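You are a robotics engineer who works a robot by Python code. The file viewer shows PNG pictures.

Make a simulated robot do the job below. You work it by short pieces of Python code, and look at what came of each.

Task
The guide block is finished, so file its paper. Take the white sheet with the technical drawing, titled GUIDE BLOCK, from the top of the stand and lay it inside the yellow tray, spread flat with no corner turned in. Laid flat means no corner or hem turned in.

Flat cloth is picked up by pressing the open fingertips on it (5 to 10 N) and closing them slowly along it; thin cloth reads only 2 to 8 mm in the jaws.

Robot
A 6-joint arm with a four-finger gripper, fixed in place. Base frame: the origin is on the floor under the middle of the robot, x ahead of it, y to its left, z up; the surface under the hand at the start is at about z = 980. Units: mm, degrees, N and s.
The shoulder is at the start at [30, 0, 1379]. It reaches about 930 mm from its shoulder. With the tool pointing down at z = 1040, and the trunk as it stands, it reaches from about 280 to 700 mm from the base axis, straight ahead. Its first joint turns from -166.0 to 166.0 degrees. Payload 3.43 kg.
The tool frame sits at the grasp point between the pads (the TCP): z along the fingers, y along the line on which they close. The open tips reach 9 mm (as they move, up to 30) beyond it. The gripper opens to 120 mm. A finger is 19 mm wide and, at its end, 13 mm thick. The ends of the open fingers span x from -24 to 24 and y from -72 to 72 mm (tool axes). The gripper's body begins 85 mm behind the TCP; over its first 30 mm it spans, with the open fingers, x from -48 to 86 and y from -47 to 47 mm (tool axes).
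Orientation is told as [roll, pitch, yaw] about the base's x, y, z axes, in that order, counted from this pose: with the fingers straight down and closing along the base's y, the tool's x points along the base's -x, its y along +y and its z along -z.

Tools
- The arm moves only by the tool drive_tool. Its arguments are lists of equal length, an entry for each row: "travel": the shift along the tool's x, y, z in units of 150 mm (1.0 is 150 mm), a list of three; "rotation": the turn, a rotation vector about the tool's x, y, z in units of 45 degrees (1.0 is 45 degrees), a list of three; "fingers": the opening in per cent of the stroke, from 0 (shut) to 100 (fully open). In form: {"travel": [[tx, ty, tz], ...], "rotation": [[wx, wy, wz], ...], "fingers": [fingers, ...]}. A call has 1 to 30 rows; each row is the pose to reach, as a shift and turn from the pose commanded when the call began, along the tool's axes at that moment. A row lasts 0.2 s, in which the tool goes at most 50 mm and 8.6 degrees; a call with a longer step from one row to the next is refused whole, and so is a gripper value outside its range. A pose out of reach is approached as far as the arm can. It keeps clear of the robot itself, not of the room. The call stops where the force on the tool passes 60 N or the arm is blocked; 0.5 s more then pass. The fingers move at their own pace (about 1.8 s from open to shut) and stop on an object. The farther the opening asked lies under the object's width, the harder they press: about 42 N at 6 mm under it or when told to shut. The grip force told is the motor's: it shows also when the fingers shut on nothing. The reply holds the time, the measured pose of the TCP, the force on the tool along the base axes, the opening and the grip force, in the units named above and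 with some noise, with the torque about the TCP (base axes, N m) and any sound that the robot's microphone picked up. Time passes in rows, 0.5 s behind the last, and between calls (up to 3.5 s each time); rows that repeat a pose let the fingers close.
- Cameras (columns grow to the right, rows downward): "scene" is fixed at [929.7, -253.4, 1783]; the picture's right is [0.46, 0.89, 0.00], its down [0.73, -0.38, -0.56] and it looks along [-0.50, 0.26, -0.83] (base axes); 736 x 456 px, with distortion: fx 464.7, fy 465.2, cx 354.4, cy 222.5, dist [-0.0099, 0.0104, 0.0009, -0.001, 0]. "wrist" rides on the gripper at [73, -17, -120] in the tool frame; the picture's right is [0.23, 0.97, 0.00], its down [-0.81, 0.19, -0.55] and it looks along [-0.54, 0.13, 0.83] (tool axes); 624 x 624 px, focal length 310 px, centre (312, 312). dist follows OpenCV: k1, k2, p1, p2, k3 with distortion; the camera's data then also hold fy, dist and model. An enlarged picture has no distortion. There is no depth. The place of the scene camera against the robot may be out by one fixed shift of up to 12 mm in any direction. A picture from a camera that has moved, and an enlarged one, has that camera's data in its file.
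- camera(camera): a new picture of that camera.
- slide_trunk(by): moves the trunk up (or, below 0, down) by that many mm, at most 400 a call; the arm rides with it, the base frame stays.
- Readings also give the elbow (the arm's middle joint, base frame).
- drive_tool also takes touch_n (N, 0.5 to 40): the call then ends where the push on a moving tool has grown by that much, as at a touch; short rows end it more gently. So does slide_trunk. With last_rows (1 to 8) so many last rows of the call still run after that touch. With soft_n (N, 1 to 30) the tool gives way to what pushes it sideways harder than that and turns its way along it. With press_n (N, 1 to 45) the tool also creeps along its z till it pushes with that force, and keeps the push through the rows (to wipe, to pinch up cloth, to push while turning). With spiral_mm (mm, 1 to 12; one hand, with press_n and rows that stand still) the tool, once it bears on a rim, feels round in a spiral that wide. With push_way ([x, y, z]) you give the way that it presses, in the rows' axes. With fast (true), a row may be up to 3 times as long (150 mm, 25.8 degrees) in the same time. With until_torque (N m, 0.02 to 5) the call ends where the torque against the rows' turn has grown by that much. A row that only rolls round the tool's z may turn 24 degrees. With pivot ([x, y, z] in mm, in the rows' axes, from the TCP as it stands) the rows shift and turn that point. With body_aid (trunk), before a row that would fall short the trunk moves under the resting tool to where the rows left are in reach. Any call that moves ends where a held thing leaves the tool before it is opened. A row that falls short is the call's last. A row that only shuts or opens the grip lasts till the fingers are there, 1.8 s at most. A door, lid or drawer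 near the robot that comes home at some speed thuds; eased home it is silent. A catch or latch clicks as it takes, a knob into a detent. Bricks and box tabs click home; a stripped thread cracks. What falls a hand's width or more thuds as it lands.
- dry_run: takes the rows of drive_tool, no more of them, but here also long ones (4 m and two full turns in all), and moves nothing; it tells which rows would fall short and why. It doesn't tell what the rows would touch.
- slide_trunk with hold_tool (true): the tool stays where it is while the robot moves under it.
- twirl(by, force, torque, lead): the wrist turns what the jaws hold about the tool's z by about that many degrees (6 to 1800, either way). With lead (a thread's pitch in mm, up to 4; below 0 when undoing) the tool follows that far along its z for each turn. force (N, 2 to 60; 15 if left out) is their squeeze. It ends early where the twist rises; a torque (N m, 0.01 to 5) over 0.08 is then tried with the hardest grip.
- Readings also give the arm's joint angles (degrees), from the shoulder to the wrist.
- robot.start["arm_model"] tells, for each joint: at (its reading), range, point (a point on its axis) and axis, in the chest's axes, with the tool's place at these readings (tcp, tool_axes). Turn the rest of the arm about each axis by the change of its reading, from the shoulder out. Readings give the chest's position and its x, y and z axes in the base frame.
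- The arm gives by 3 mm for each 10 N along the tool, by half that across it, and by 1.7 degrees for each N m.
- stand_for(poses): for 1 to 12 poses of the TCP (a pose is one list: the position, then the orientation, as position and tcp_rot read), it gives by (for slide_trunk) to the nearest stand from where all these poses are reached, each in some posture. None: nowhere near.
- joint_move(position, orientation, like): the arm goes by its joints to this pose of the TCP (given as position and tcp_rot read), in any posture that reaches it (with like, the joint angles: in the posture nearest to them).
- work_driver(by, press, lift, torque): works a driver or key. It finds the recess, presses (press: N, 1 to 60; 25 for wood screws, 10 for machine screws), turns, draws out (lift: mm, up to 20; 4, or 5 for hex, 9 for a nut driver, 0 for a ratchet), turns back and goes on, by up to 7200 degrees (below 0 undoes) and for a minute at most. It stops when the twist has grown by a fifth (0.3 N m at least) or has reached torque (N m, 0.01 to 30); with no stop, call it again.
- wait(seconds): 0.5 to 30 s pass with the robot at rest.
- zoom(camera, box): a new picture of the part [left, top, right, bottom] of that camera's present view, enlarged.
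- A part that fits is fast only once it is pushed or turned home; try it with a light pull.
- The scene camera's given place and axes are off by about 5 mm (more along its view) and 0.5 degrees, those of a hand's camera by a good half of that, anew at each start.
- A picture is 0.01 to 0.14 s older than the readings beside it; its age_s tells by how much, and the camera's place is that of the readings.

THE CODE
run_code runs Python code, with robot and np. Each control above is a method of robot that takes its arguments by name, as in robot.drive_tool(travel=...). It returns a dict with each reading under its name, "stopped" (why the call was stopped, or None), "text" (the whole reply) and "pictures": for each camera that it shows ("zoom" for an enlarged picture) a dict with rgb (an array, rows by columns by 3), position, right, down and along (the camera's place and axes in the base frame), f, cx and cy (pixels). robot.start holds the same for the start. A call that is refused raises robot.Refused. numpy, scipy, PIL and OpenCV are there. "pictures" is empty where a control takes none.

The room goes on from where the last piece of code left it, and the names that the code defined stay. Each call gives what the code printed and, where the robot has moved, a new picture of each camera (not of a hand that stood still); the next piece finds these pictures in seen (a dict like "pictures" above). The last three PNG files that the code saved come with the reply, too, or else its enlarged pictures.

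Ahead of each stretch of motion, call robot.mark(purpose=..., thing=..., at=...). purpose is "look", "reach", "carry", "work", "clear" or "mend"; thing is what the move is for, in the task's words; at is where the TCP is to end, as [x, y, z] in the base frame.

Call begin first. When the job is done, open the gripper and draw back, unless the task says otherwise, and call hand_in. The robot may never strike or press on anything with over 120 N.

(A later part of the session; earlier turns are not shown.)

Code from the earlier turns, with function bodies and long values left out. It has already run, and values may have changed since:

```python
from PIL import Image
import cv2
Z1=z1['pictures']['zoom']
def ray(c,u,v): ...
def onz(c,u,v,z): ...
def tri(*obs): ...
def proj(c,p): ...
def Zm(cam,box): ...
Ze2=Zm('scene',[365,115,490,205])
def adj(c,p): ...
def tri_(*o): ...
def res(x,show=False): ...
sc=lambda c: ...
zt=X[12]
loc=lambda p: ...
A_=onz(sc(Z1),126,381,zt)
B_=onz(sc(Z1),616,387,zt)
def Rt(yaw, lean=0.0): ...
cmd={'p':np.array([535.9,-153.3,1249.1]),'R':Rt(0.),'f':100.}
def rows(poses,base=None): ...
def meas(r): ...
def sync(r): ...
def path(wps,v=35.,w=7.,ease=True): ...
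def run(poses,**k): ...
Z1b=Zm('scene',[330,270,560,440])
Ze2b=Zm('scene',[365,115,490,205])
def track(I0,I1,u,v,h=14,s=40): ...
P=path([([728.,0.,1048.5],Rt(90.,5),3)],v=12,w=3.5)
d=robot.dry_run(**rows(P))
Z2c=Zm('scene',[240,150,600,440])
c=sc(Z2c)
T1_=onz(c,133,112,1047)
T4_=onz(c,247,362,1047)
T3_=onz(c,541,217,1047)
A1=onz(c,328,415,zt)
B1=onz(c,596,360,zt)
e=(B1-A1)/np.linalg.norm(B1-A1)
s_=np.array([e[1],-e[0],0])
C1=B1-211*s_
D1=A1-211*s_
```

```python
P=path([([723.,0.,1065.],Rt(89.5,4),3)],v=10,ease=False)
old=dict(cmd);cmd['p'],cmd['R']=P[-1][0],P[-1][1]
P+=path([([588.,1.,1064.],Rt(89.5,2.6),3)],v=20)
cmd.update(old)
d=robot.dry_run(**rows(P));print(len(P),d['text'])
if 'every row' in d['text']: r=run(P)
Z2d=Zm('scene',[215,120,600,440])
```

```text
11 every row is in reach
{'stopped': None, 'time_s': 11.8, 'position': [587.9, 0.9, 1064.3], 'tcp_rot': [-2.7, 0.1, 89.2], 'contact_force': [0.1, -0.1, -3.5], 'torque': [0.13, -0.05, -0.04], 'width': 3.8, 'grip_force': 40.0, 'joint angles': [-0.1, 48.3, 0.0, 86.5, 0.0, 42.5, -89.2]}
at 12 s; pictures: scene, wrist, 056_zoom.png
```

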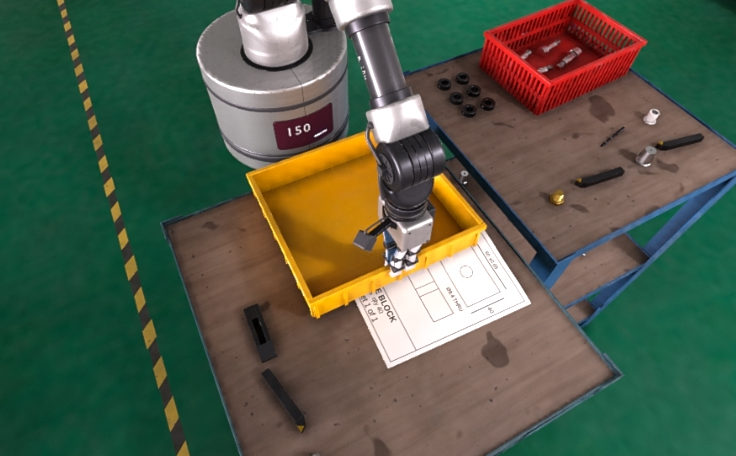

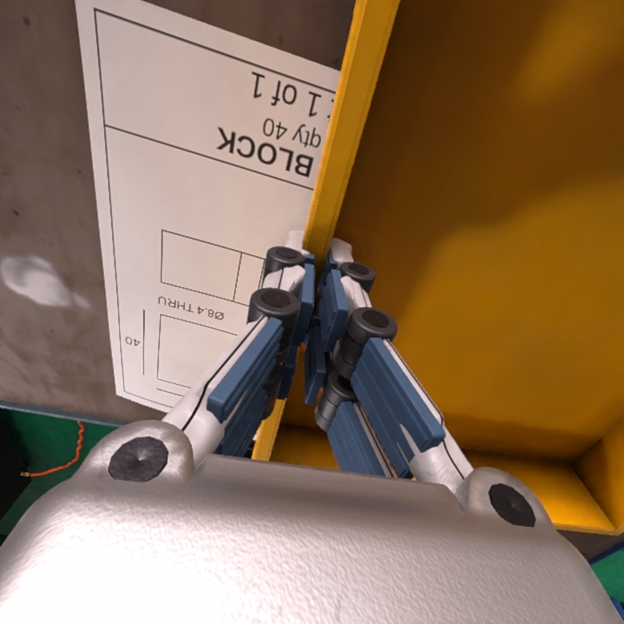

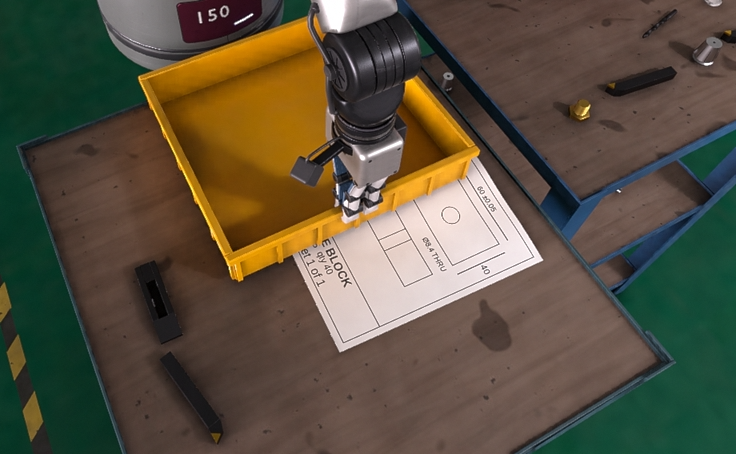

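```python
c=sc(Z2d)
A2=onz(c,339,352,zt);B2=onz(c,542,261,zt);e=(B2-A2)/np.linalg.norm(B2-A2);s_=np.array([e[1],-e[0],0])
C2=B2-211*s_;D2=A2-211*s_
print(A2,B2,C2,D2,np.linalg.norm(B2-A2),np.degrees(np.arctan2(e[1],e[0])))
print(onz(c,139,77,1048),onz(c,226,262,1063),onz(c,479,149,1063))
print(onz(c,293,257,zt),onz(c,478,158,zt))
W2=seen['wrist']
print([onz(W2,*uv,zt) for uv in[(116,395),(338,67),(150,0),(76,0)]])
Za2=Zm('scene',[300,260,430,375]);Zb2=Zm('scene',[430,205,550,315]);Zc2=Zm('wrist',[140,0,400,260])
```

```text
[727.49 -97.42 980.8 ] [746.58 199.65 980.8 ] [536.02 213.18 980.8 ] [516.93 -83.89 980.8 ] 297.68781975103417 86.32296485543029
[ 257.59 -171.64 1048.  ] [ 592.8  -180.01 1063.  ] [ 599.5   183.63 1063.  ]
[589.59 -89.23 980.8 ] [574.73 222.91 980.8 ]
[array([747.44, 204.31, 980.8 ]), array([599.33, -91.31, 980.8 ]), array([694.95, -96.69, 980.8 ]), array([731.02, -89.04, 980.8 ])]
at 12 s; pictures: 058_zoom.png, 059_zoom.png, 060_zoom.png
```

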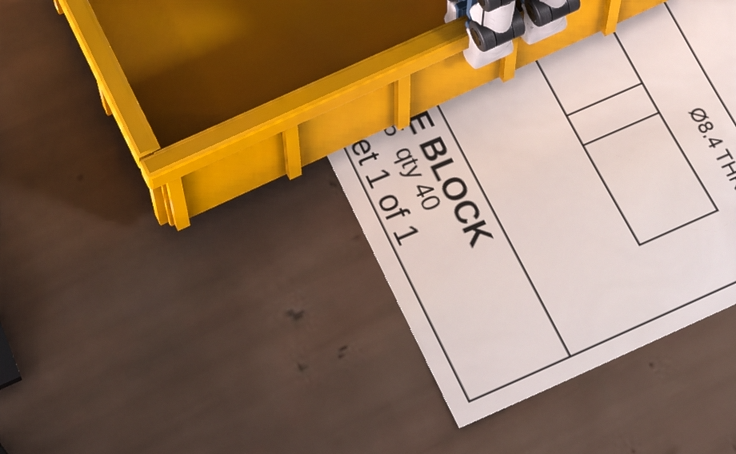

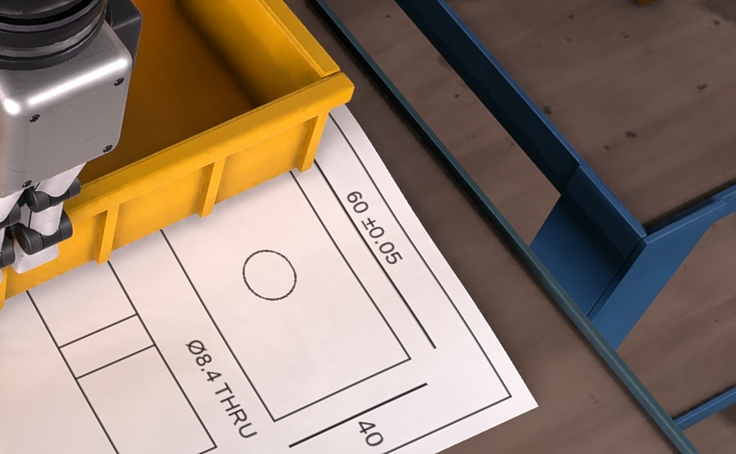

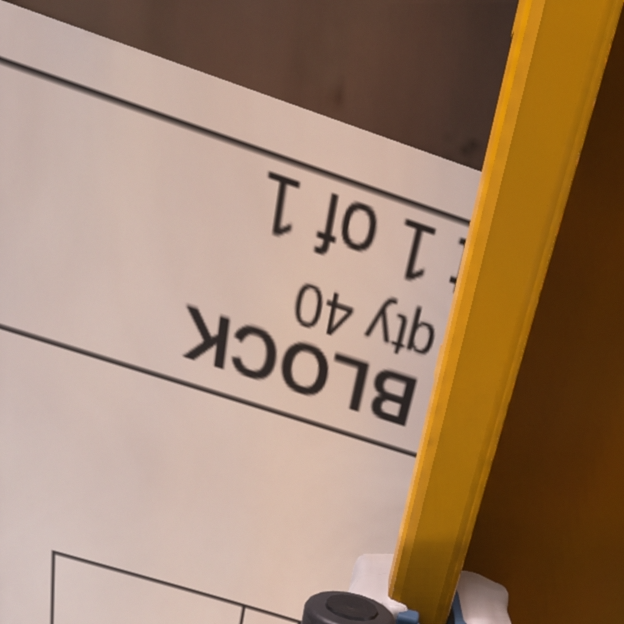

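```python
def rect(c,A,B,z,k=3,m=20,Wd=211):
    e=(B-A)/np.linalg.norm(B-A);s=np.array([e[1],-e[0],0])
    U,V=np.meshgrid(np.arange(-m,298+m,1/k),np.arange(-Wd-m,m,1/k))
    Pw=A[None,None]+U[...,None]*e+V[...,None]*s;Pw[...,2]=z
    q=Pw-c['position'];zz=q@c['along']
    return cv2.remap(c['rgb'],(c['cx']+c['f']*(q@c['right'])/zz).astype('f4'),(c['cy']+c.get('fy',c['f'])*(q@c['down'])/zz).astype('f4'),cv2.INTER_LINEAR)
Zq=Zm('scene',[330,215,560,375])
i0=rect(sc(Z1),A_,B_,zt);i1=rect(sc(Zq),A2,B2,zt)
o=np.dstack([i0[...,2],i1[...,2],i1[...,2]])
Image.fromarray(o).save('ov.png')
Zr=Zm('scene',[455,215,515,260]);Image.fromarray(Zr['rgb']).save('corner.png')
Zs=Zm('wrist',[220,390,320,490]);Image.fromarray(Zs['rgb']).save('cornerw.png')
```

```text
at 12 s; pictures: ov.png, corner.png, cornerw.png
```

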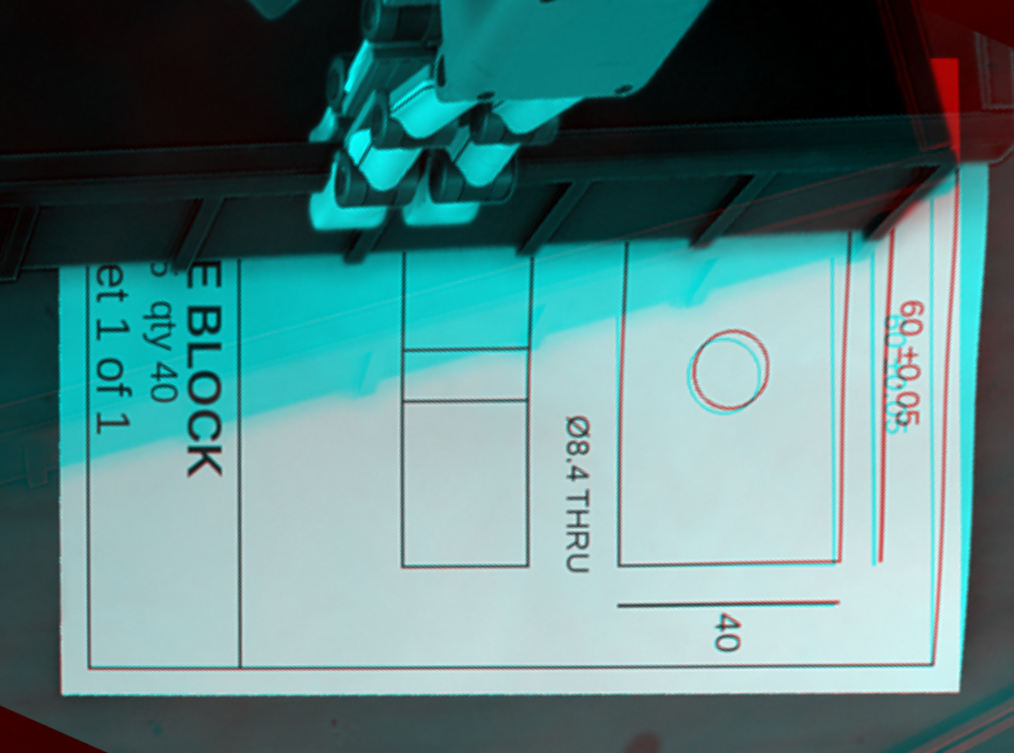

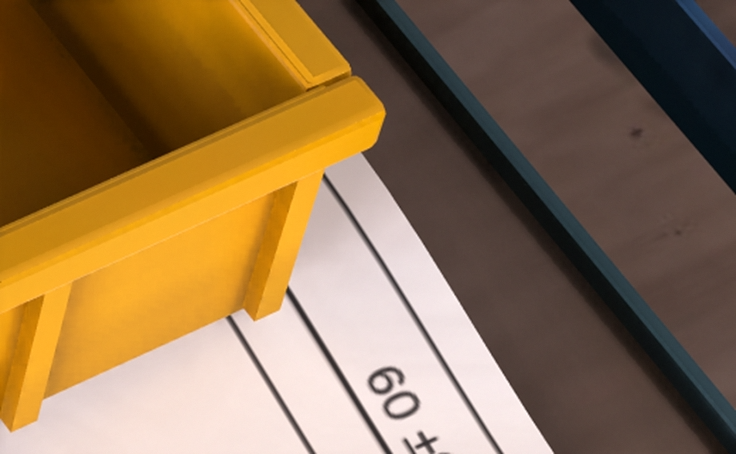

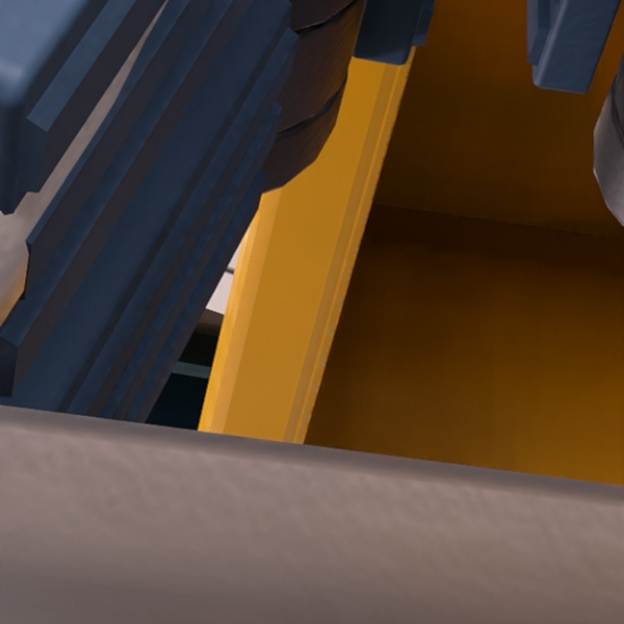

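```python
e2=(B2-A2)/np.linalg.norm(B2-A2);s2=np.array([e2[1],-e2[0],0]);yaw2=np.degrees(np.arctan2(e2[1],e2[0]))
pc=(A2+B2)/2-s2*58+e2*5;print(pc,yaw2)
P=path([([591.2,1.,1048.7],Rt(89.4,0),3)],v=10)
r=run(P)
robot.mark(purpose='clear',thing='yellow tray',at=[591.2,1.,1085.])
r=run([(cmd['p'],cmd['R'],28)])
robot.mark(purpose='reach',thing='white sheet GUIDE BLOCK',at=[float(pc[0]),float(pc[1]),1000.])
P=path([([592,2,1088],Rt(89.4),36),([655,40,1088],Rt(87),58),([pc[0],pc[1],1065],Rt(yaw2),66)],v=25)
d=robot.dry_run(**rows(P));print(len(P),d['text'])
if 'every row' in d['text']: r=run(P)
```

```text
[679.48  59.82 980.8 ] 86.32296485543029
{'stopped': None, 'time_s': 13.0, 'position': [590.5, 0.8, 1047.1], 'tcp_rot': [-0.1, 0.0, 89.3], 'contact_force': [1.2, 0.3, -4.1], 'torque': [0.17, 0.0, -0.05], 'width': 3.8, 'grip_force': 40.5, 'joint angles': [-0.1, 51.9, 0.0, 82.3, 0.0, 45.7, -89.1]}
{'stopped': None, 'time_s': 13.7, 'position': [590.6, 0.9, 1047.2], 'tcp_rot': [-0.1, 0.0, 89.3], 'contact_force': [-1.1, 0.6, -0.1], 'torque': [0.0, -0.01, 0.01], 'width': 33.9, 'grip_force': 0.0, 'joint angles': [0.0, 52.0, 0.0, 82.2, 0.0, 45.7, -89.1]}
9 every row is in reach
{'stopped': None, 'time_s': 16.2, 'position': [679.9, 59.0, 1065.8], 'tcp_rot': [-0.1, -0.1, 86.4], 'contact_force': [0.8, -0.2, 0.4], 'torque': [-0.02, 0.01, 0.0], 'width': 80.5, 'grip_force': 0.0, 'joint angles': [-5.2, 67.0, 0.0, 47.2, 0.1, 65.7, -81.3]}
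at 16 s; pictures: scene, wrist
```

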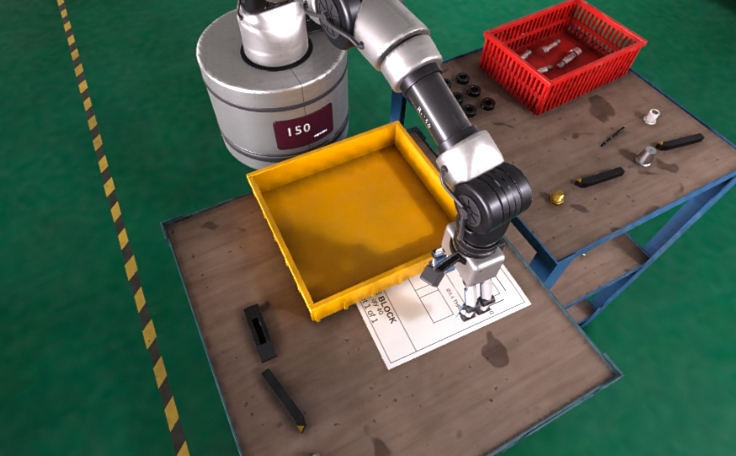

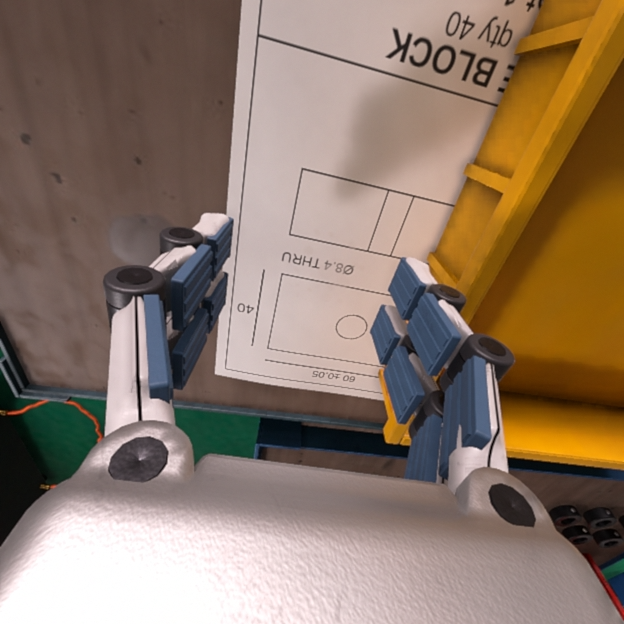

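```python
W3=seen['wrist'];p,R=meas(r)
print([onz(W3,*uv,zt) for uv in[(215,375),(243,0)]])
print('rim',onz(W3,598,0,1047),onz(W3,463,290,1047))
def tool_pt(c,p,R,u,v,x=24):
    o,d=ray(c,u,v);o=R.inv().apply(o-p);d=R.inv().apply(d);return o+d*(x-o[0])/d[0]
print('80:',tool_pt(W3,p,R,405,258),tool_pt(W3,p,R,233,218),'knuckle',tool_pt(W3,p,R,514,357),tool_pt(W3,p,R,104,280))
print('50:',tool_pt(W3,p,R,371,247),tool_pt(W3,p,R,268,223))
print('120:',tool_pt(W3,p,R,451,281),tool_pt(W3,p,R,176,220))
print('5:',tool_pt(W3,p,R,330,239),tool_pt(W3,p,R,345,243),tool_pt(W3,p,R,289,231))
Zt=Zm('scene',[330,215,560,375])
```

```text
[array([745.72, 202.34, 980.8 ]), array([732.22, -49.25, 980.8 ])]
rim [ 608.36  -56.84 1047.  ] [ 604.65   49.68 1047.  ]
80: [24.   38.68 17.5 ] [ 24.   -42.03  18.28] knuckle [ 24.    57.1  -46.91] [ 24.   -60.62 -48.15]
50: [24.   22.53 21.86] [ 24.   -26.97  22.22]
120: [24.   56.02  2.02] [ 24.   -60.48   1.6 ]
5: [24.    2.23 19.91] [24.    9.38 19.17] [ 24.   -16.95  18.07]
at 16 s; pictures: 069_zoom.png
```

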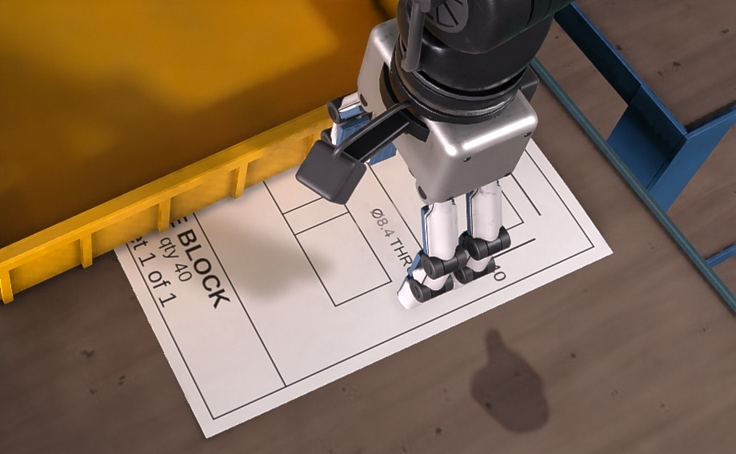

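```python
Rs=Rt(yaw2)
r=run(path([([pc[0],pc[1],1014],Rs,66)],v=25))
r=run([([pc[0],pc[1],z],Rs,66) for z in np.arange(1011,992,-3.)],touch_n=3)
print(r['text'])
```

```text
{'stopped': None, 'time_s': 17.6, 'position': [680.3, 60.7, 1012.7], 'tcp_rot': [-0.1, -0.1, 86.4], 'contact_force': [0.1, 0.1, 0.1], 'torque': [-0.01, -0.02, 0.01], 'width': 80.5, 'grip_force': 0.1, 'joint angles': [-5.2, 71.8, 0.0, 46.5, 0.1, 61.6, -81.2]}
{'stopped': "stopped in row 5: the force on the tool changed by as much as was asked; the commanded pose now lies on the row's line, as far along as the tool got", 'time_s': 19.2, 'position': [679.8, 58.3, 1006.1], 'tcp_rot': [-0.1, -0.1, 86.4], 'contact_force': [-0.7, -0.2, 1.2], 'torque': [-0.01, 0.02, 0.0], 'width': 80.5, 'grip_force': 0.0, 'joint angles': [-5.1, 72.7, 0.0, 46.2, 0.1, 61.0, -81.3]}
time_s: 19.2
position: [679.8, 58.3, 1006.1]
tcp_rot: [-0.1, -0.1, 86.4]
contact_force: [-0.7, -0.2, 1.2]
torque: [-0.01, 0.02, 0.0]
width: 80.5
grip_force: 0.0
joint angles: [-5.1, 72.7, 0.0, 46.2, 0.1, 61.0, -81.3]
elbow: [376.0, 32.1, 1378.3]
joints allow a turn about the tool's z of: [250.0, -90.0]
trunk travel left (down, up): [-220.0, 220.0]
chest position: [-0.6, 0.7, 1307.5]
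chest axes: [[1.0, 0.0, 0.0002], [0.0, 1.0, 0.0], [-0.0002, 0.0, 1.0]]
stopped in row 5: the force on the tool changed by as much as was asked; the commanded pose now lies on the row's line, as far along as the tool got
at 19 s; pictures: scene, wrist
```

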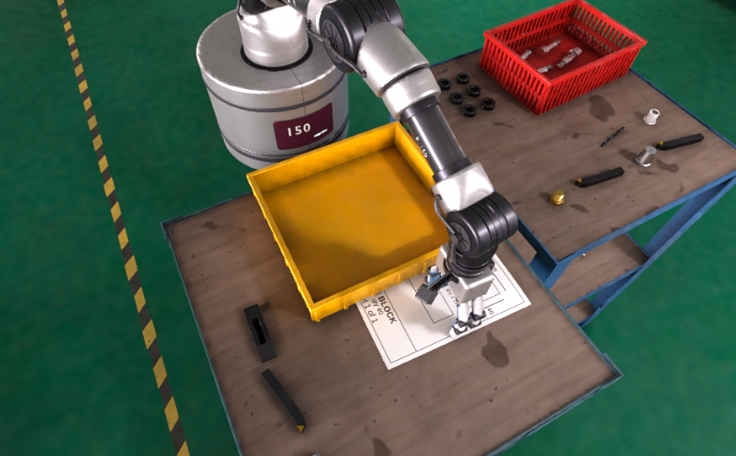

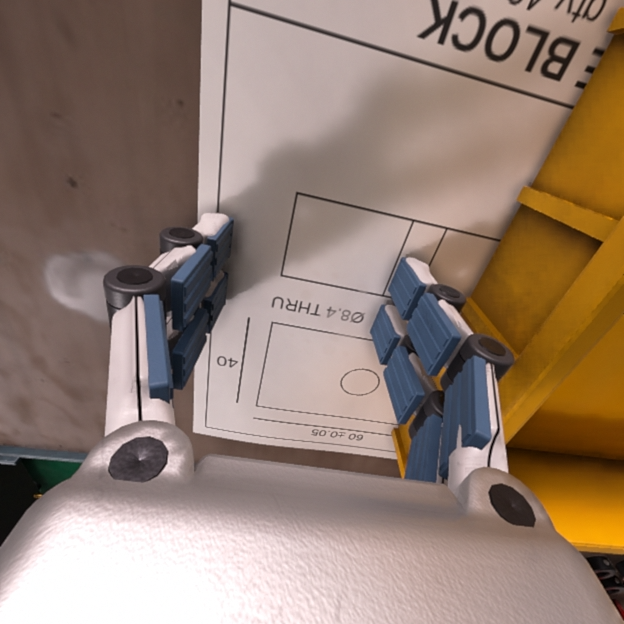

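```python
p0=cmd['p'].copy();cmd['R']=Rs
P=[(p0,Rs,66)]*2
fs=list(np.linspace(66,10,15)[1:])+[0]
for f in fs:
    P.append((p0-s2*min((66-f)*1.2/2,37),Rs,float(f)))
P+=[P[-1]]*2
r=run(P,press_n=7)
print(r['text'])
Zt=Zm('scene',[300,190,560,385])
```

```text
{'stopped': None, 'time_s': 23.2, 'position': [643.3, 61.9, 1008.8], 'tcp_rot': [-0.3, -0.1, 86.0], 'contact_force': [2.8, -0.8, 7.1], 'torque': [-0.03, -0.04, 0.03], 'width': 0.8, 'grip_force': 0.0, 'joint angles': [-5.8, 64.8, 0.0, 63.0, 0.0, 52.0, -80.2]}
time_s: 23.2
position: [643.3, 61.9, 1008.8]
tcp_rot: [-0.3, -0.1, 86.0]
contact_force: [2.8, -0.8, 7.1]
mean force: [3.0, -0.48, 4.86]
torque: [-0.03, -0.04, 0.03]
width: 0.8
grip_force: 0.0
joint angles: [-5.8, 64.8, 0.0, 63.0, 0.0, 52.0, -80.2]
elbow: [361.8, 33.0, 1424.6]
joints allow a turn about the tool's z of: [250.0, -90.0]
trunk travel left (down, up): [-220.0, 220.0]
chest position: [-0.7, 0.5, 1307.6]
chest axes: [[1.0, 0.0, 0.0002], [0.0, 1.0, 0.0001], [-0.0002, -0.0001, 1.0]]
at 24 s; pictures: scene, wrist, 074_zoom.png
```

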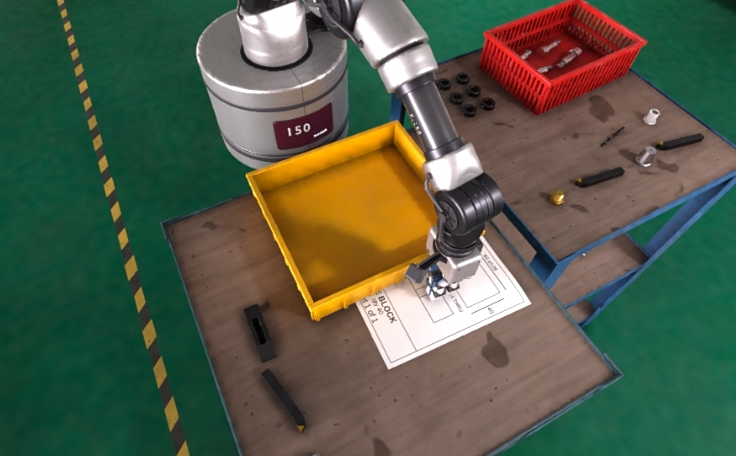

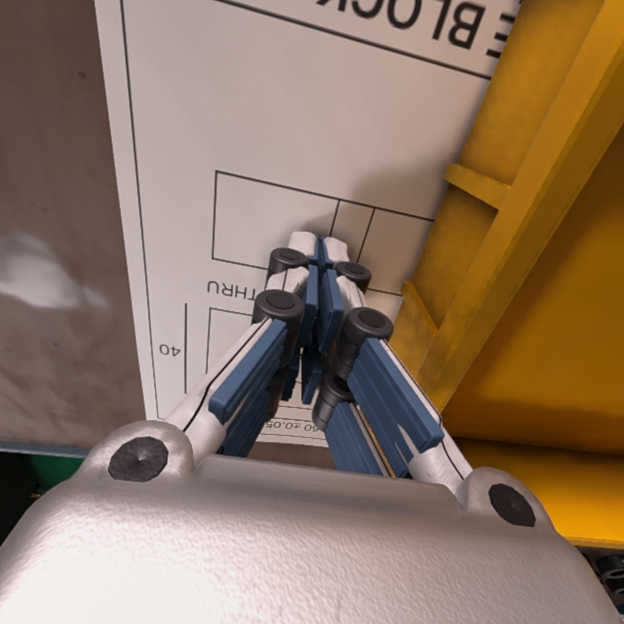

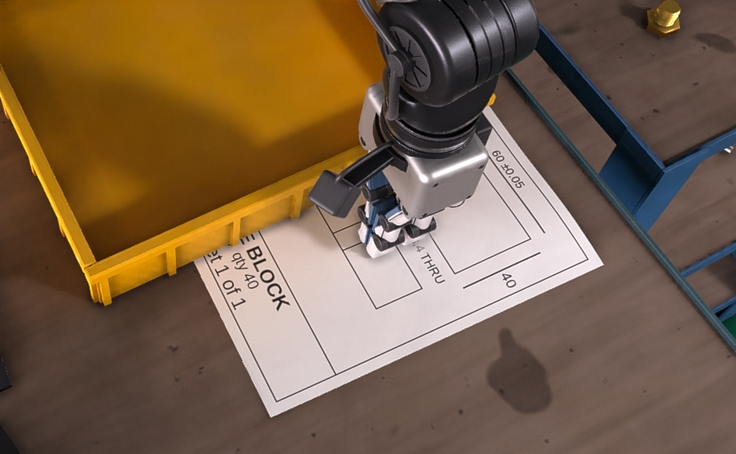

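```python
Zt2=Zm('scene',[330,215,560,375])
for nm,u,v in[('A',206,437),('B',612,253)]:
    u1,v1,m=track(Zq,Zt2,u,v,h=10,s=16);print(nm,u1-u,v1-v,onz(sc(Zt2),u1,v1,zt)-onz(sc(Zq),u,v,zt),round(m,2))
Zu=Zm('scene',[405,262,480,312]);Zv=Zm('wrist',[255,200,385,330])
```

```text
A 1 3 [ 1.86 -0.36  0.  ] 0.99
B 0 1 [ 0.56 -0.46  0.  ] 0.99
at 24 s; pictures: 076_zoom.png, 077_zoom.png, 078_zoom.png
```

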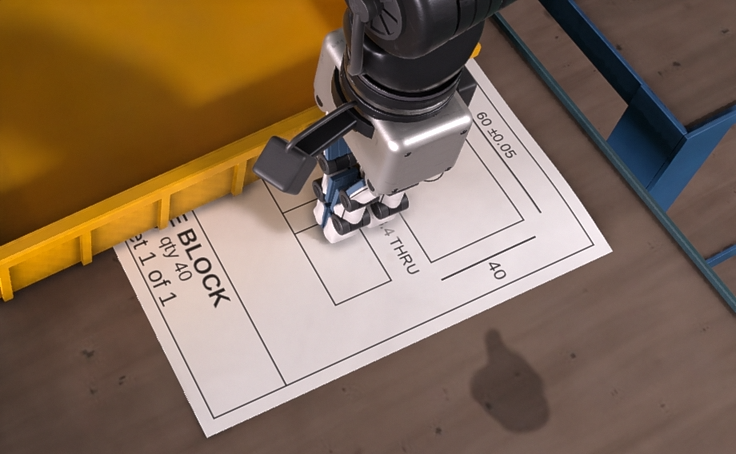

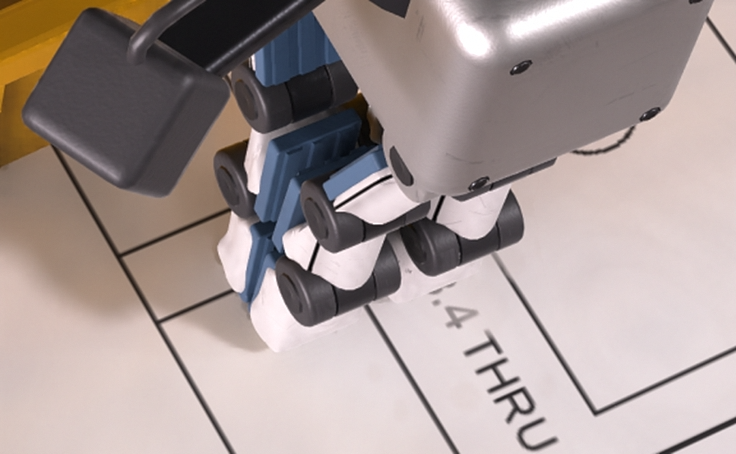

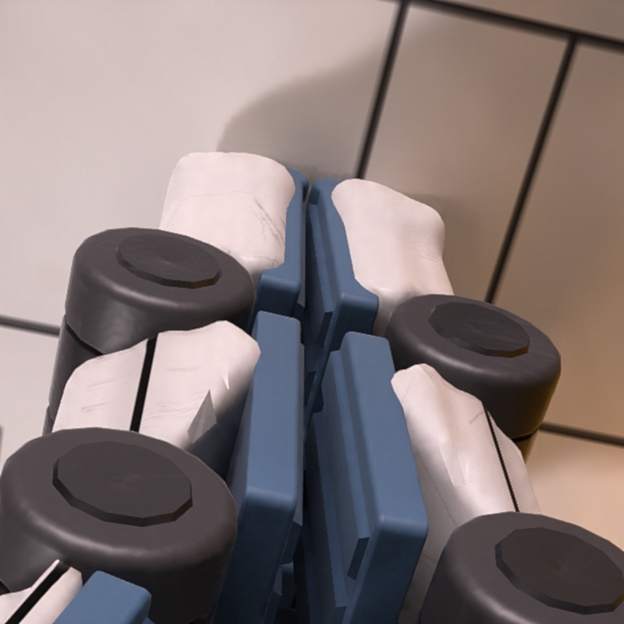

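```python
robot.mark(purpose='mend',thing='white sheet GUIDE BLOCK',at=[705.,58.,1008.])
Zref=Zm('scene',[230,110,560,390])
p0=cmd['p'].copy();cmd['R']=Rs
P=[(p0,Rs,0)]*2+[(p0+s2*d_,Rs,0) for d_ in (2,5,9,13,16,18)]
r=run(P,press_n=11)
Zt3=Zm('scene',[230,110,560,390])
def shifts(I0,I1,pts,s=45):
    for nm,p in pts.items():
        u,v=np.round(proj(sc(I0),p)).astype(int);u1,v1,m=track(I0,I1,u,v,h=9,s=s)
        print(nm,onz(sc(I1),u1,v1,p[2])-onz(sc(I0),u,v,p[2]),round(m,2))
shifts(Zref,Zt3,dict(A=A2,B=B2,T1=np.array([263,-170,1047.]),T4=np.array([594,-178,1047.]),T2=np.array([268,185,1047.])))
```

```text
{'stopped': None, 'time_s': 26.4, 'position': [659.4, 60.9, 1008.5], 'tcp_rot': [0.4, 0.0, 85.9], 'contact_force': [-4.9, 0.5, 12.4], 'torque': [-0.04, 0.11, -0.04], 'width': 0.8, 'grip_force': 0.1, 'joint angles': [-5.5, 68.4, 0.0, 55.2, 0.1, 56.7, -80.5]}
A [12.08 -2.    0.  ] 0.99
B [15.44 -2.58  0.  ] 0.98
T1 [10.88  2.8   0.  ] 0.96
T4 [10.22  0.01  0.  ] 0.96
T2 [32.19  1.91  0.  ] 0.89
at 27 s; pictures: scene, wrist, 079_zoom.png, 081_zoom.png
```

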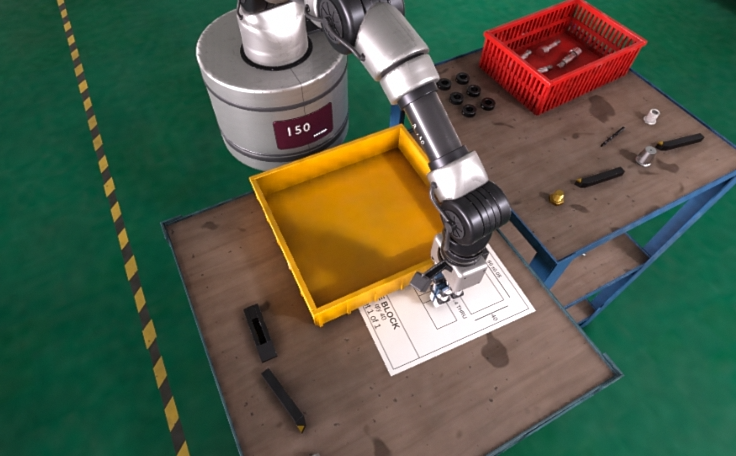

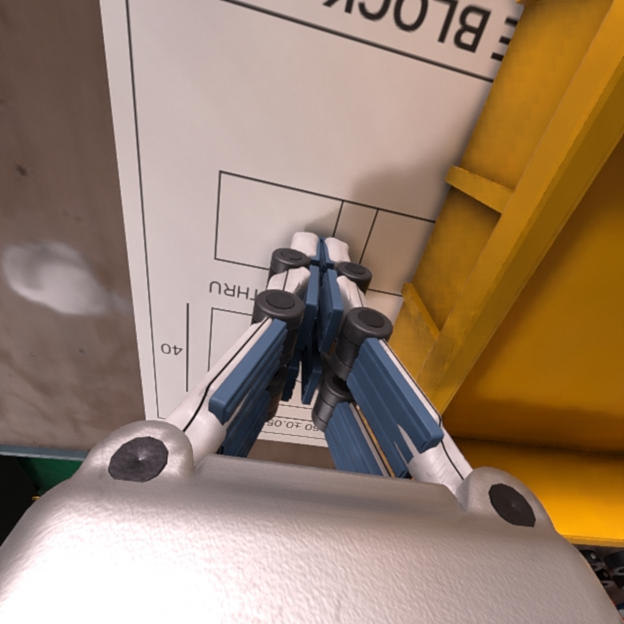

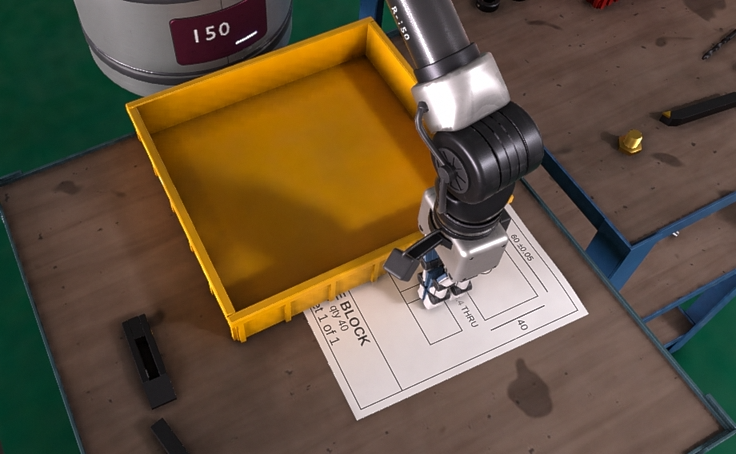

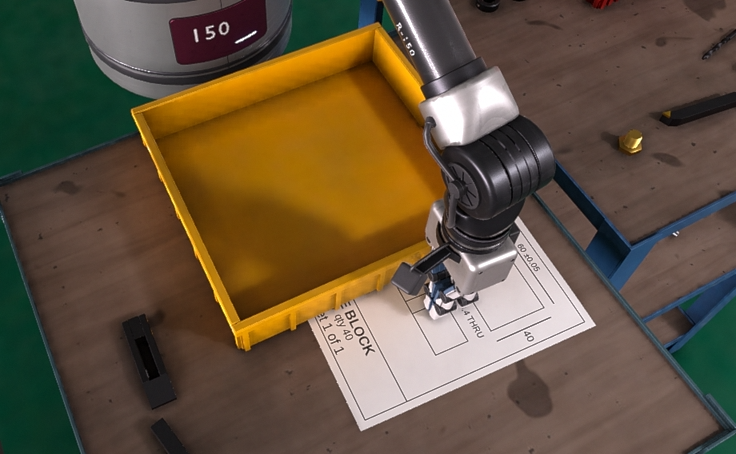

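```python
W4=seen['wrist'];c=sc(Zt3)
print([onz(W4,*uv,982) for uv in[(433,222),(492,78),(420,256)]])
print(onz(c,132,111,1047),onz(c,382,23,1047),onz(c,234,331,1047))
print(onz(c,361,429,zt),onz(c,596,324,zt))
print(cmd['p'])
for x,ln in((670,-6),(680,-6),(690,-4)):
    print(robot.dry_run(**rows([([x,60,995],Rt(yaw2,ln),40)]))['text'])
```

```text
[array([608.89,  22.46, 982.  ]), array([607.35, -32.49, 982.  ]), array([608.93,  39.79, 982.  ])]
[ 270.69 -169.47 1047.  ] [ 281.8   194.96 1047.  ] [ 605.24 -178.15 1047.  ]
[739.93 -97.61 980.8 ] [760.48 200.72 980.8 ]
[ 659.4   60.9 1008.5]
every row is in reach
every row is in reach
every row is in reach
at 29 s; pictures: scene, wrist
```

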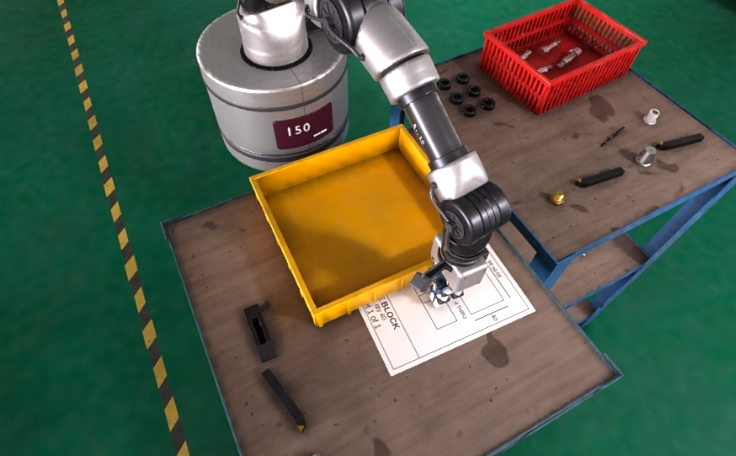

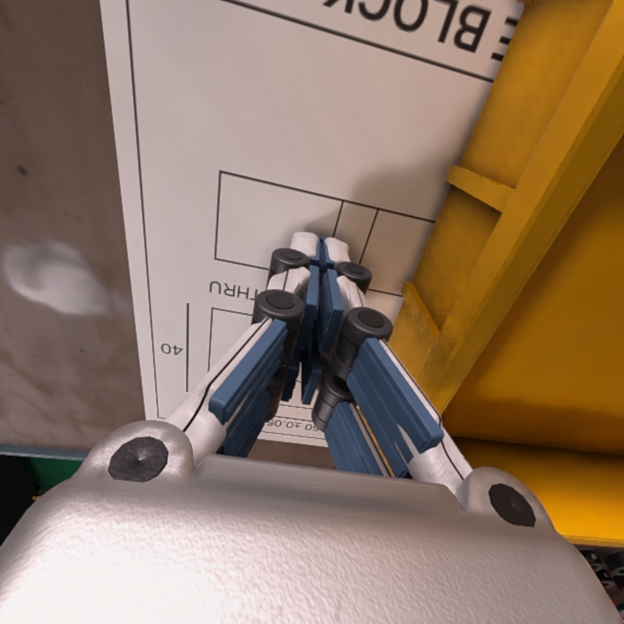

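```python
ext=lambda w:np.sqrt(58**2-(w/2-15)**2)-27.6
def tcp_for_tip(tip,R,w,side=-1): return np.array(tip,float)-R.apply([0,side*(w/2+8),ext(w)])
cmd['R']=Rs
tip0=cmd['p']+Rs.apply([0,-8,ext(0)]);print(tip0)
robot.mark(purpose='mend',thing='white sheet GUIDE BLOCK',at=[672.,60.,997.])
P=[]
for ln,w,dx in[(-3,0,0),(-6,0,0),(-6,12,0),(-6,22,0),(-6,30,0),(-6,36,0),(-6,42,1),(-5.5,48,2),(-5,54,4),(-5,60,8)]:
    R=Rt(87.5,ln);P.append((tcp_for_tip(tip0+[dx,0,0],R,w),R,w/1.2))
r=run(P,press_n=12)
Zt4=Zm('scene',[230,110,560,390])
```

```text
[667.38  60.39 980.07]
{'stopped': None, 'time_s': 31.5, 'position': [642.9, 62.1, 1007.2], 'tcp_rot': [4.3, 0.0, 87.2], 'contact_force': [1.8, -0.6, 9.8], 'torque': [0.0, -0.25, 0.0], 'width': 61.5, 'grip_force': 1.3, 'joint angles': [-5.5, 68.3, 0.0, 55.5, 0.8, 60.5, -82.1]}
at 32 s; pictures: scene, wrist, 088_zoom.png
```

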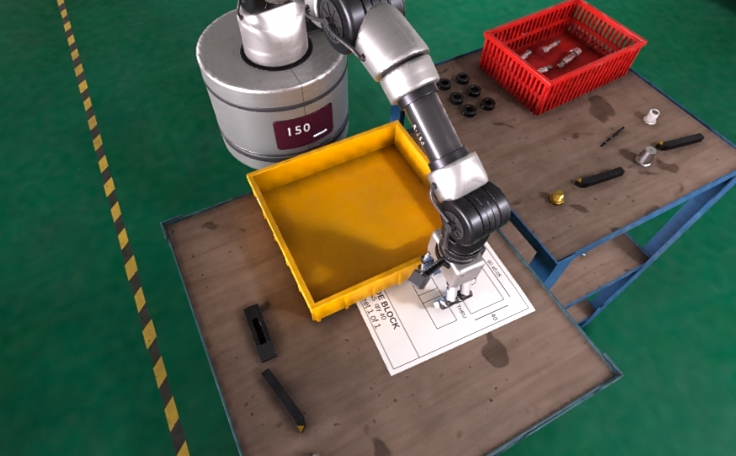

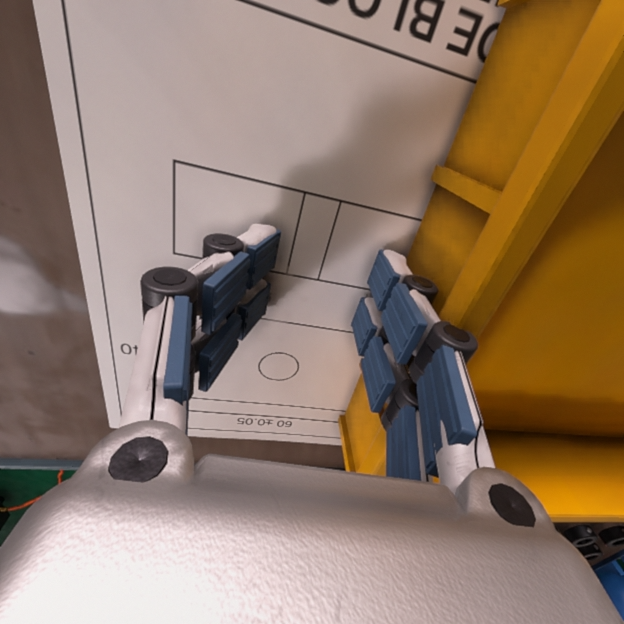

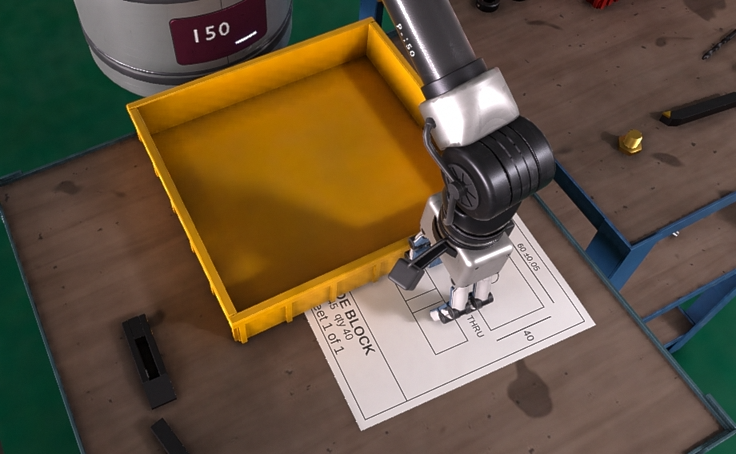

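```python
W5=seen['wrist'];p,R=meas(r)
print('far tip',tool_pt(W5,p,R,281,233),'far distal joint',tool_pt(W5,p,R,223,239),'knuckle',tool_pt(W5,p,R,170,276))
print('near tip',tool_pt(W5,p,R,382,250),'near distal joint',tool_pt(W5,p,R,424,283),'knuckle',tool_pt(W5,p,R,455,332))
print('wall',[onz(W5,*uv,982) for uv in[(421,219),(474,82),(347,410)]])
print('B',onz(W5,108,425,zt))
Zv=Zm('wrist',[130,200,330,400]);Zv2=Zm('wrist',[270,360,400,490]);Zu=Zm('scene',[405,262,490,322])
```

```text
far tip [ 24.   -18.94  14.73] far distal joint [ 24.   -39.72  -5.57] knuckle [ 24.   -46.76 -39.7 ]
near tip [24.   30.3  22.76] near distal joint [24.   43.29 -5.43] knuckle [ 24.    43.41 -39.01]
wall [array([594.06,  23.29, 982.  ]), array([593.8 , -30.46, 982.  ]), array([594.82, 165.71, 982.  ])]
B [761.43 199.04 980.8 ]
at 33 s; pictures: 090_zoom.png, 091_zoom.png, 092_zoom.png
```

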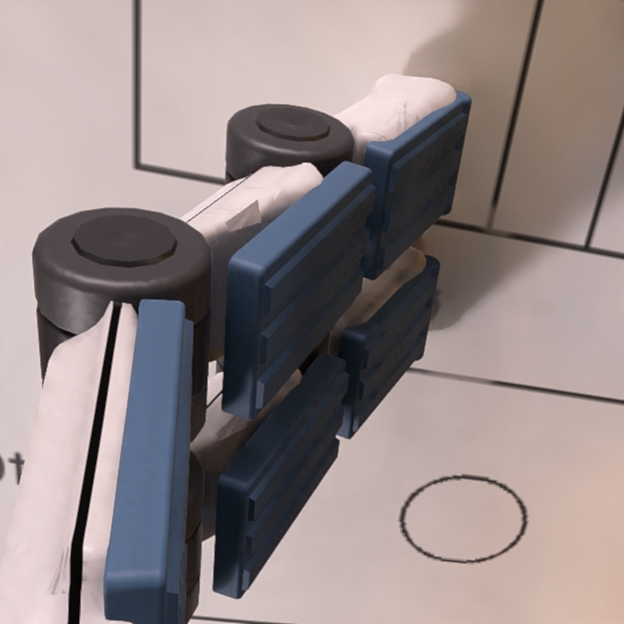

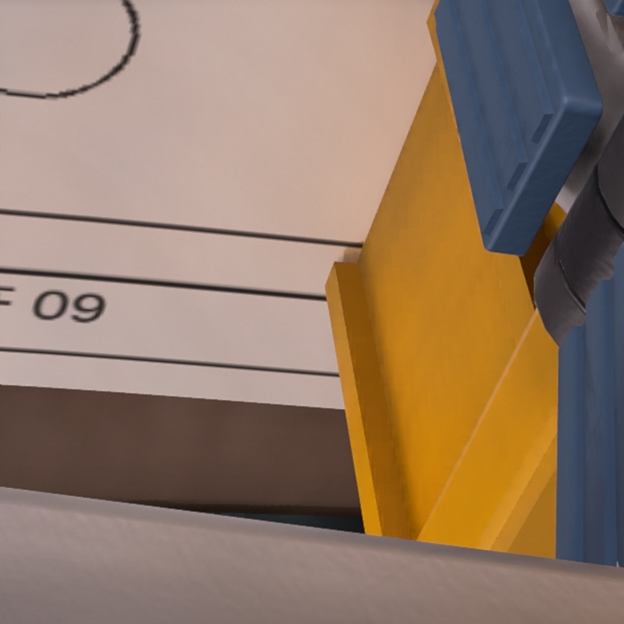

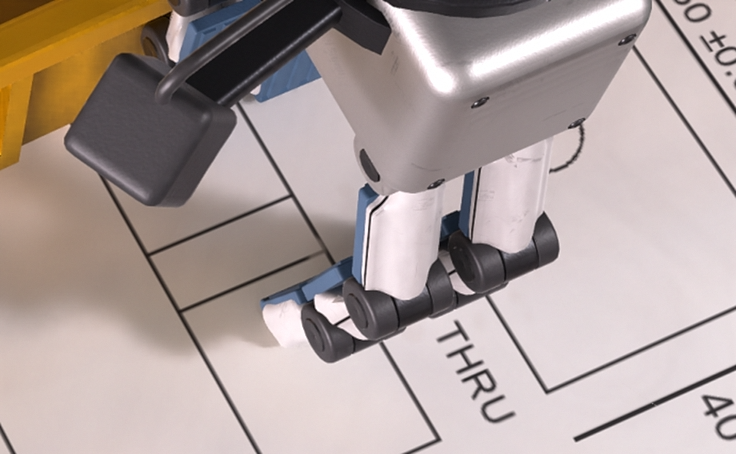

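```python
cmd['R']=Rt(87.5,-5)
tipN=cmd['p']+cmd['R'].apply([0,60/2+8,ext(60)]);tipF=cmd['p']+cmd['R'].apply([0,-(60/2+8),ext(60)])
P=[]
for i,w in enumerate([66,74,82,90,98,105,111,116,120]):
    R=Rt(87.5+min(2,0.4*(i+1)),-6 if w<100 else -5)
    q=tcp_for_tip(tipN+[2+0.3*i,0,0],R,w,side=1);q[2]=tcp_for_tip(tipF,R,w)[2];q[1]=cmd['p'][1]
    P.append((q,R,w/1.2))
print(P[-1][0])
r=run(P,press_n=8)
Zt5=Zm('scene',[280,170,600,420])
```

```text
[675.53  62.1  990.45]
{'stopped': None, 'time_s': 34.9, 'position': [672.6, 61.1, 987.4], 'tcp_rot': [4.7, 0.0, 89.2], 'contact_force': [-4.7, 0.1, 6.6], 'torque': [-0.01, -0.05, 0.0], 'width': 119.2, 'grip_force': 0.0, 'joint angles': [-5.3, 79.8, 0.0, 34.8, 0.5, 70.2, -84.1]}
at 35 s; pictures: scene, wrist, 094_zoom.png
```

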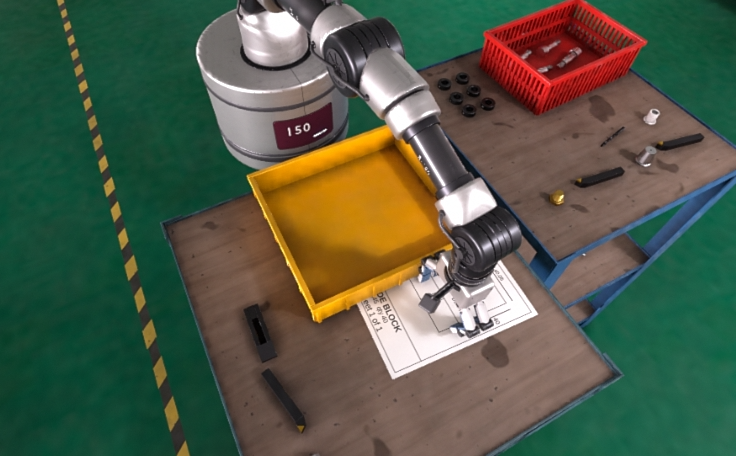

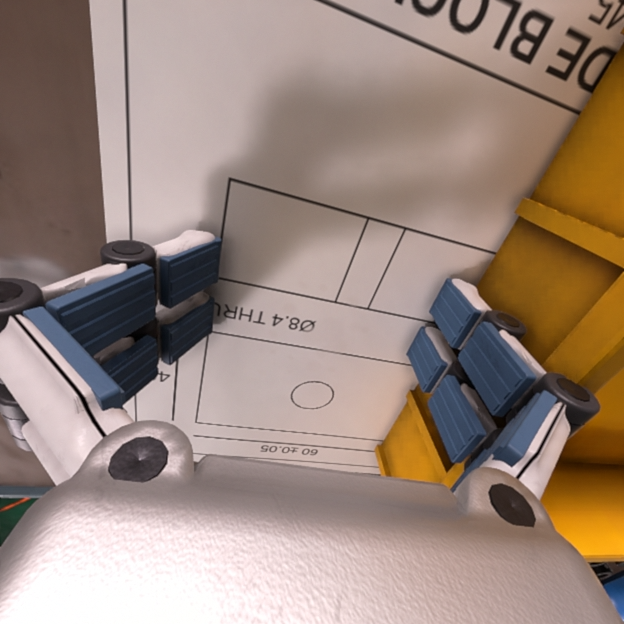

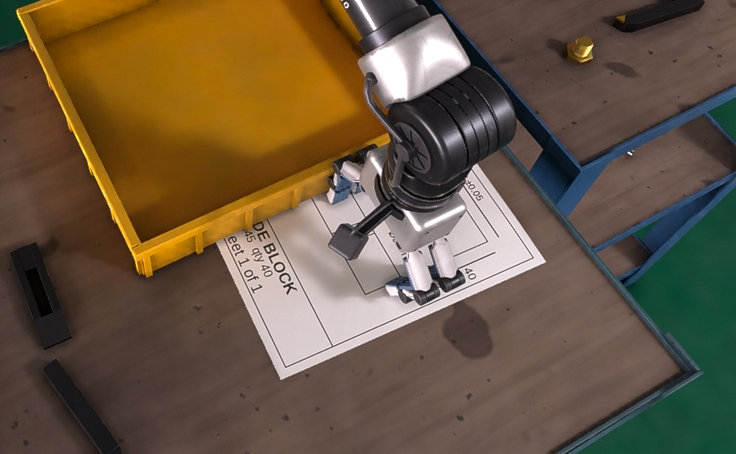

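```python
W6=seen['wrist'];c=sc(Zt5)
A3=onz(c,280,379,zt);B3=onz(c,546,263,zt);print(A3,B3)
print('edge',onz(W6,90,0,zt),onz(W6,104,230,zt),'wall',[onz(W6,*uv,982) for uv in[(497,252),(580,113),(383,440)]])
e3=(B3-A3)/np.linalg.norm(B3-A3);s3=np.array([e3[1],-e3[0],0]);yaw3=np.degrees(np.arctan2(e3[1],e3[0]))
pc=(A3+B3)/2-s3*56+e3*8;print(pc,yaw3)
for z in (1010,1000,988): print(robot.dry_run(**rows([([pc[0],pc[1],z],Rt(yaw3),100)]))['text'])
```

```text
[746.88 -99.69 980.8 ] [770.56 198.18 980.8 ]
edge [753.81 -22.56 980.8 ] [759.14  44.88 980.8 ] wall [array([595.64,  22.9 , 982.  ]), array([595.25, -30.86, 982.  ]), array([597.94, 165.85, 982.  ])]
[703.53  61.66 980.8 ] 85.45415091818403
every row is in reach
every row is in reach
every row is in reach
at 39 s; pictures: scene, wrist
```

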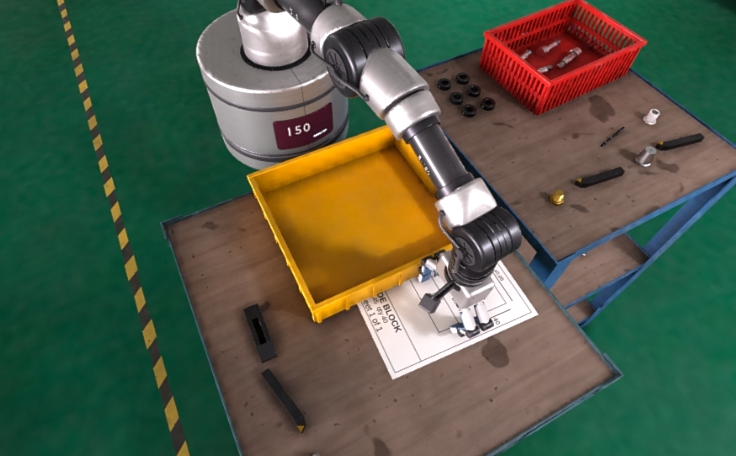

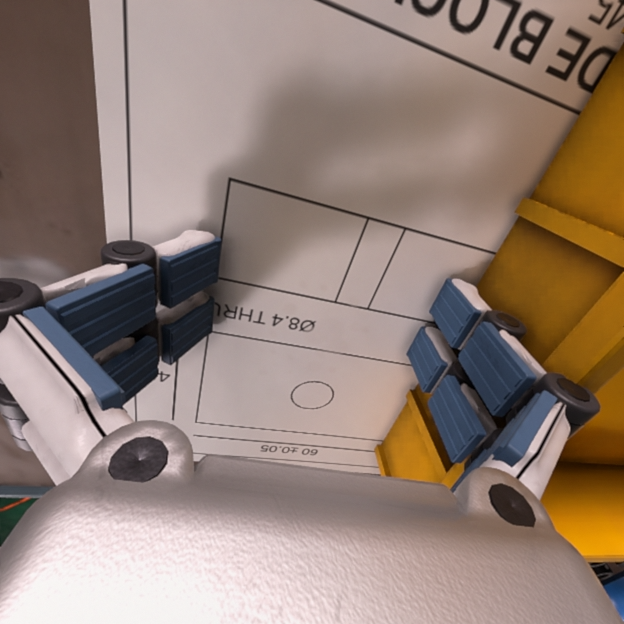

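```python
Rs=Rt(yaw3)
cmd['R']=Rt(89.5,-5);cmd['p']=cmd['p']+[0.7,0,-2]
robot.mark(purpose='reach',thing='white sheet GUIDE BLOCK',at=[704.,61.7,991.])
P=path([([676,61,1001],Rt(89,-4),100),([696,61.5,1004],Rt(86.3,-0.7),100),([704,61.7,998],Rs,100)],v=12)
r=run(P)
r=run([([704,61.7,z],Rs,100) for z in np.arange(996,985,-2.)],touch_n=3)
Zv=Zm('wrist',[60,170,280,390])
```

```text
{'stopped': None, 'time_s': 41.1, 'position': [703.3, 62.1, 995.7], 'tcp_rot': [0.1, 0.1, 85.3], 'contact_force': [0.3, 0.3, 0.2], 'torque': [0.01, 0.04, 0.02], 'width': 119.6, 'grip_force': 0.1, 'joint angles': [-5.3, 83.1, 0.0, 25.9, 0.0, 70.9, -79.9]}
{'stopped': "stopped in row 5: the force on the tool changed by as much as was asked; the commanded pose now lies on the row's line, as far along as the tool got", 'time_s': 42.7, 'position': [702.3, 61.5, 989.7], 'tcp_rot': [0.1, 0.1, 85.3], 'contact_force': [0.3, 0.3, 0.3], 'torque': [0.03, 0.05, -0.03], 'width': 119.6, 'grip_force': 0.0, 'joint angles': [-5.3, 84.3, 0.0, 24.4, 0.0, 71.4, -79.9]}
at 43 s; pictures: scene, wrist, 102_zoom.png
```

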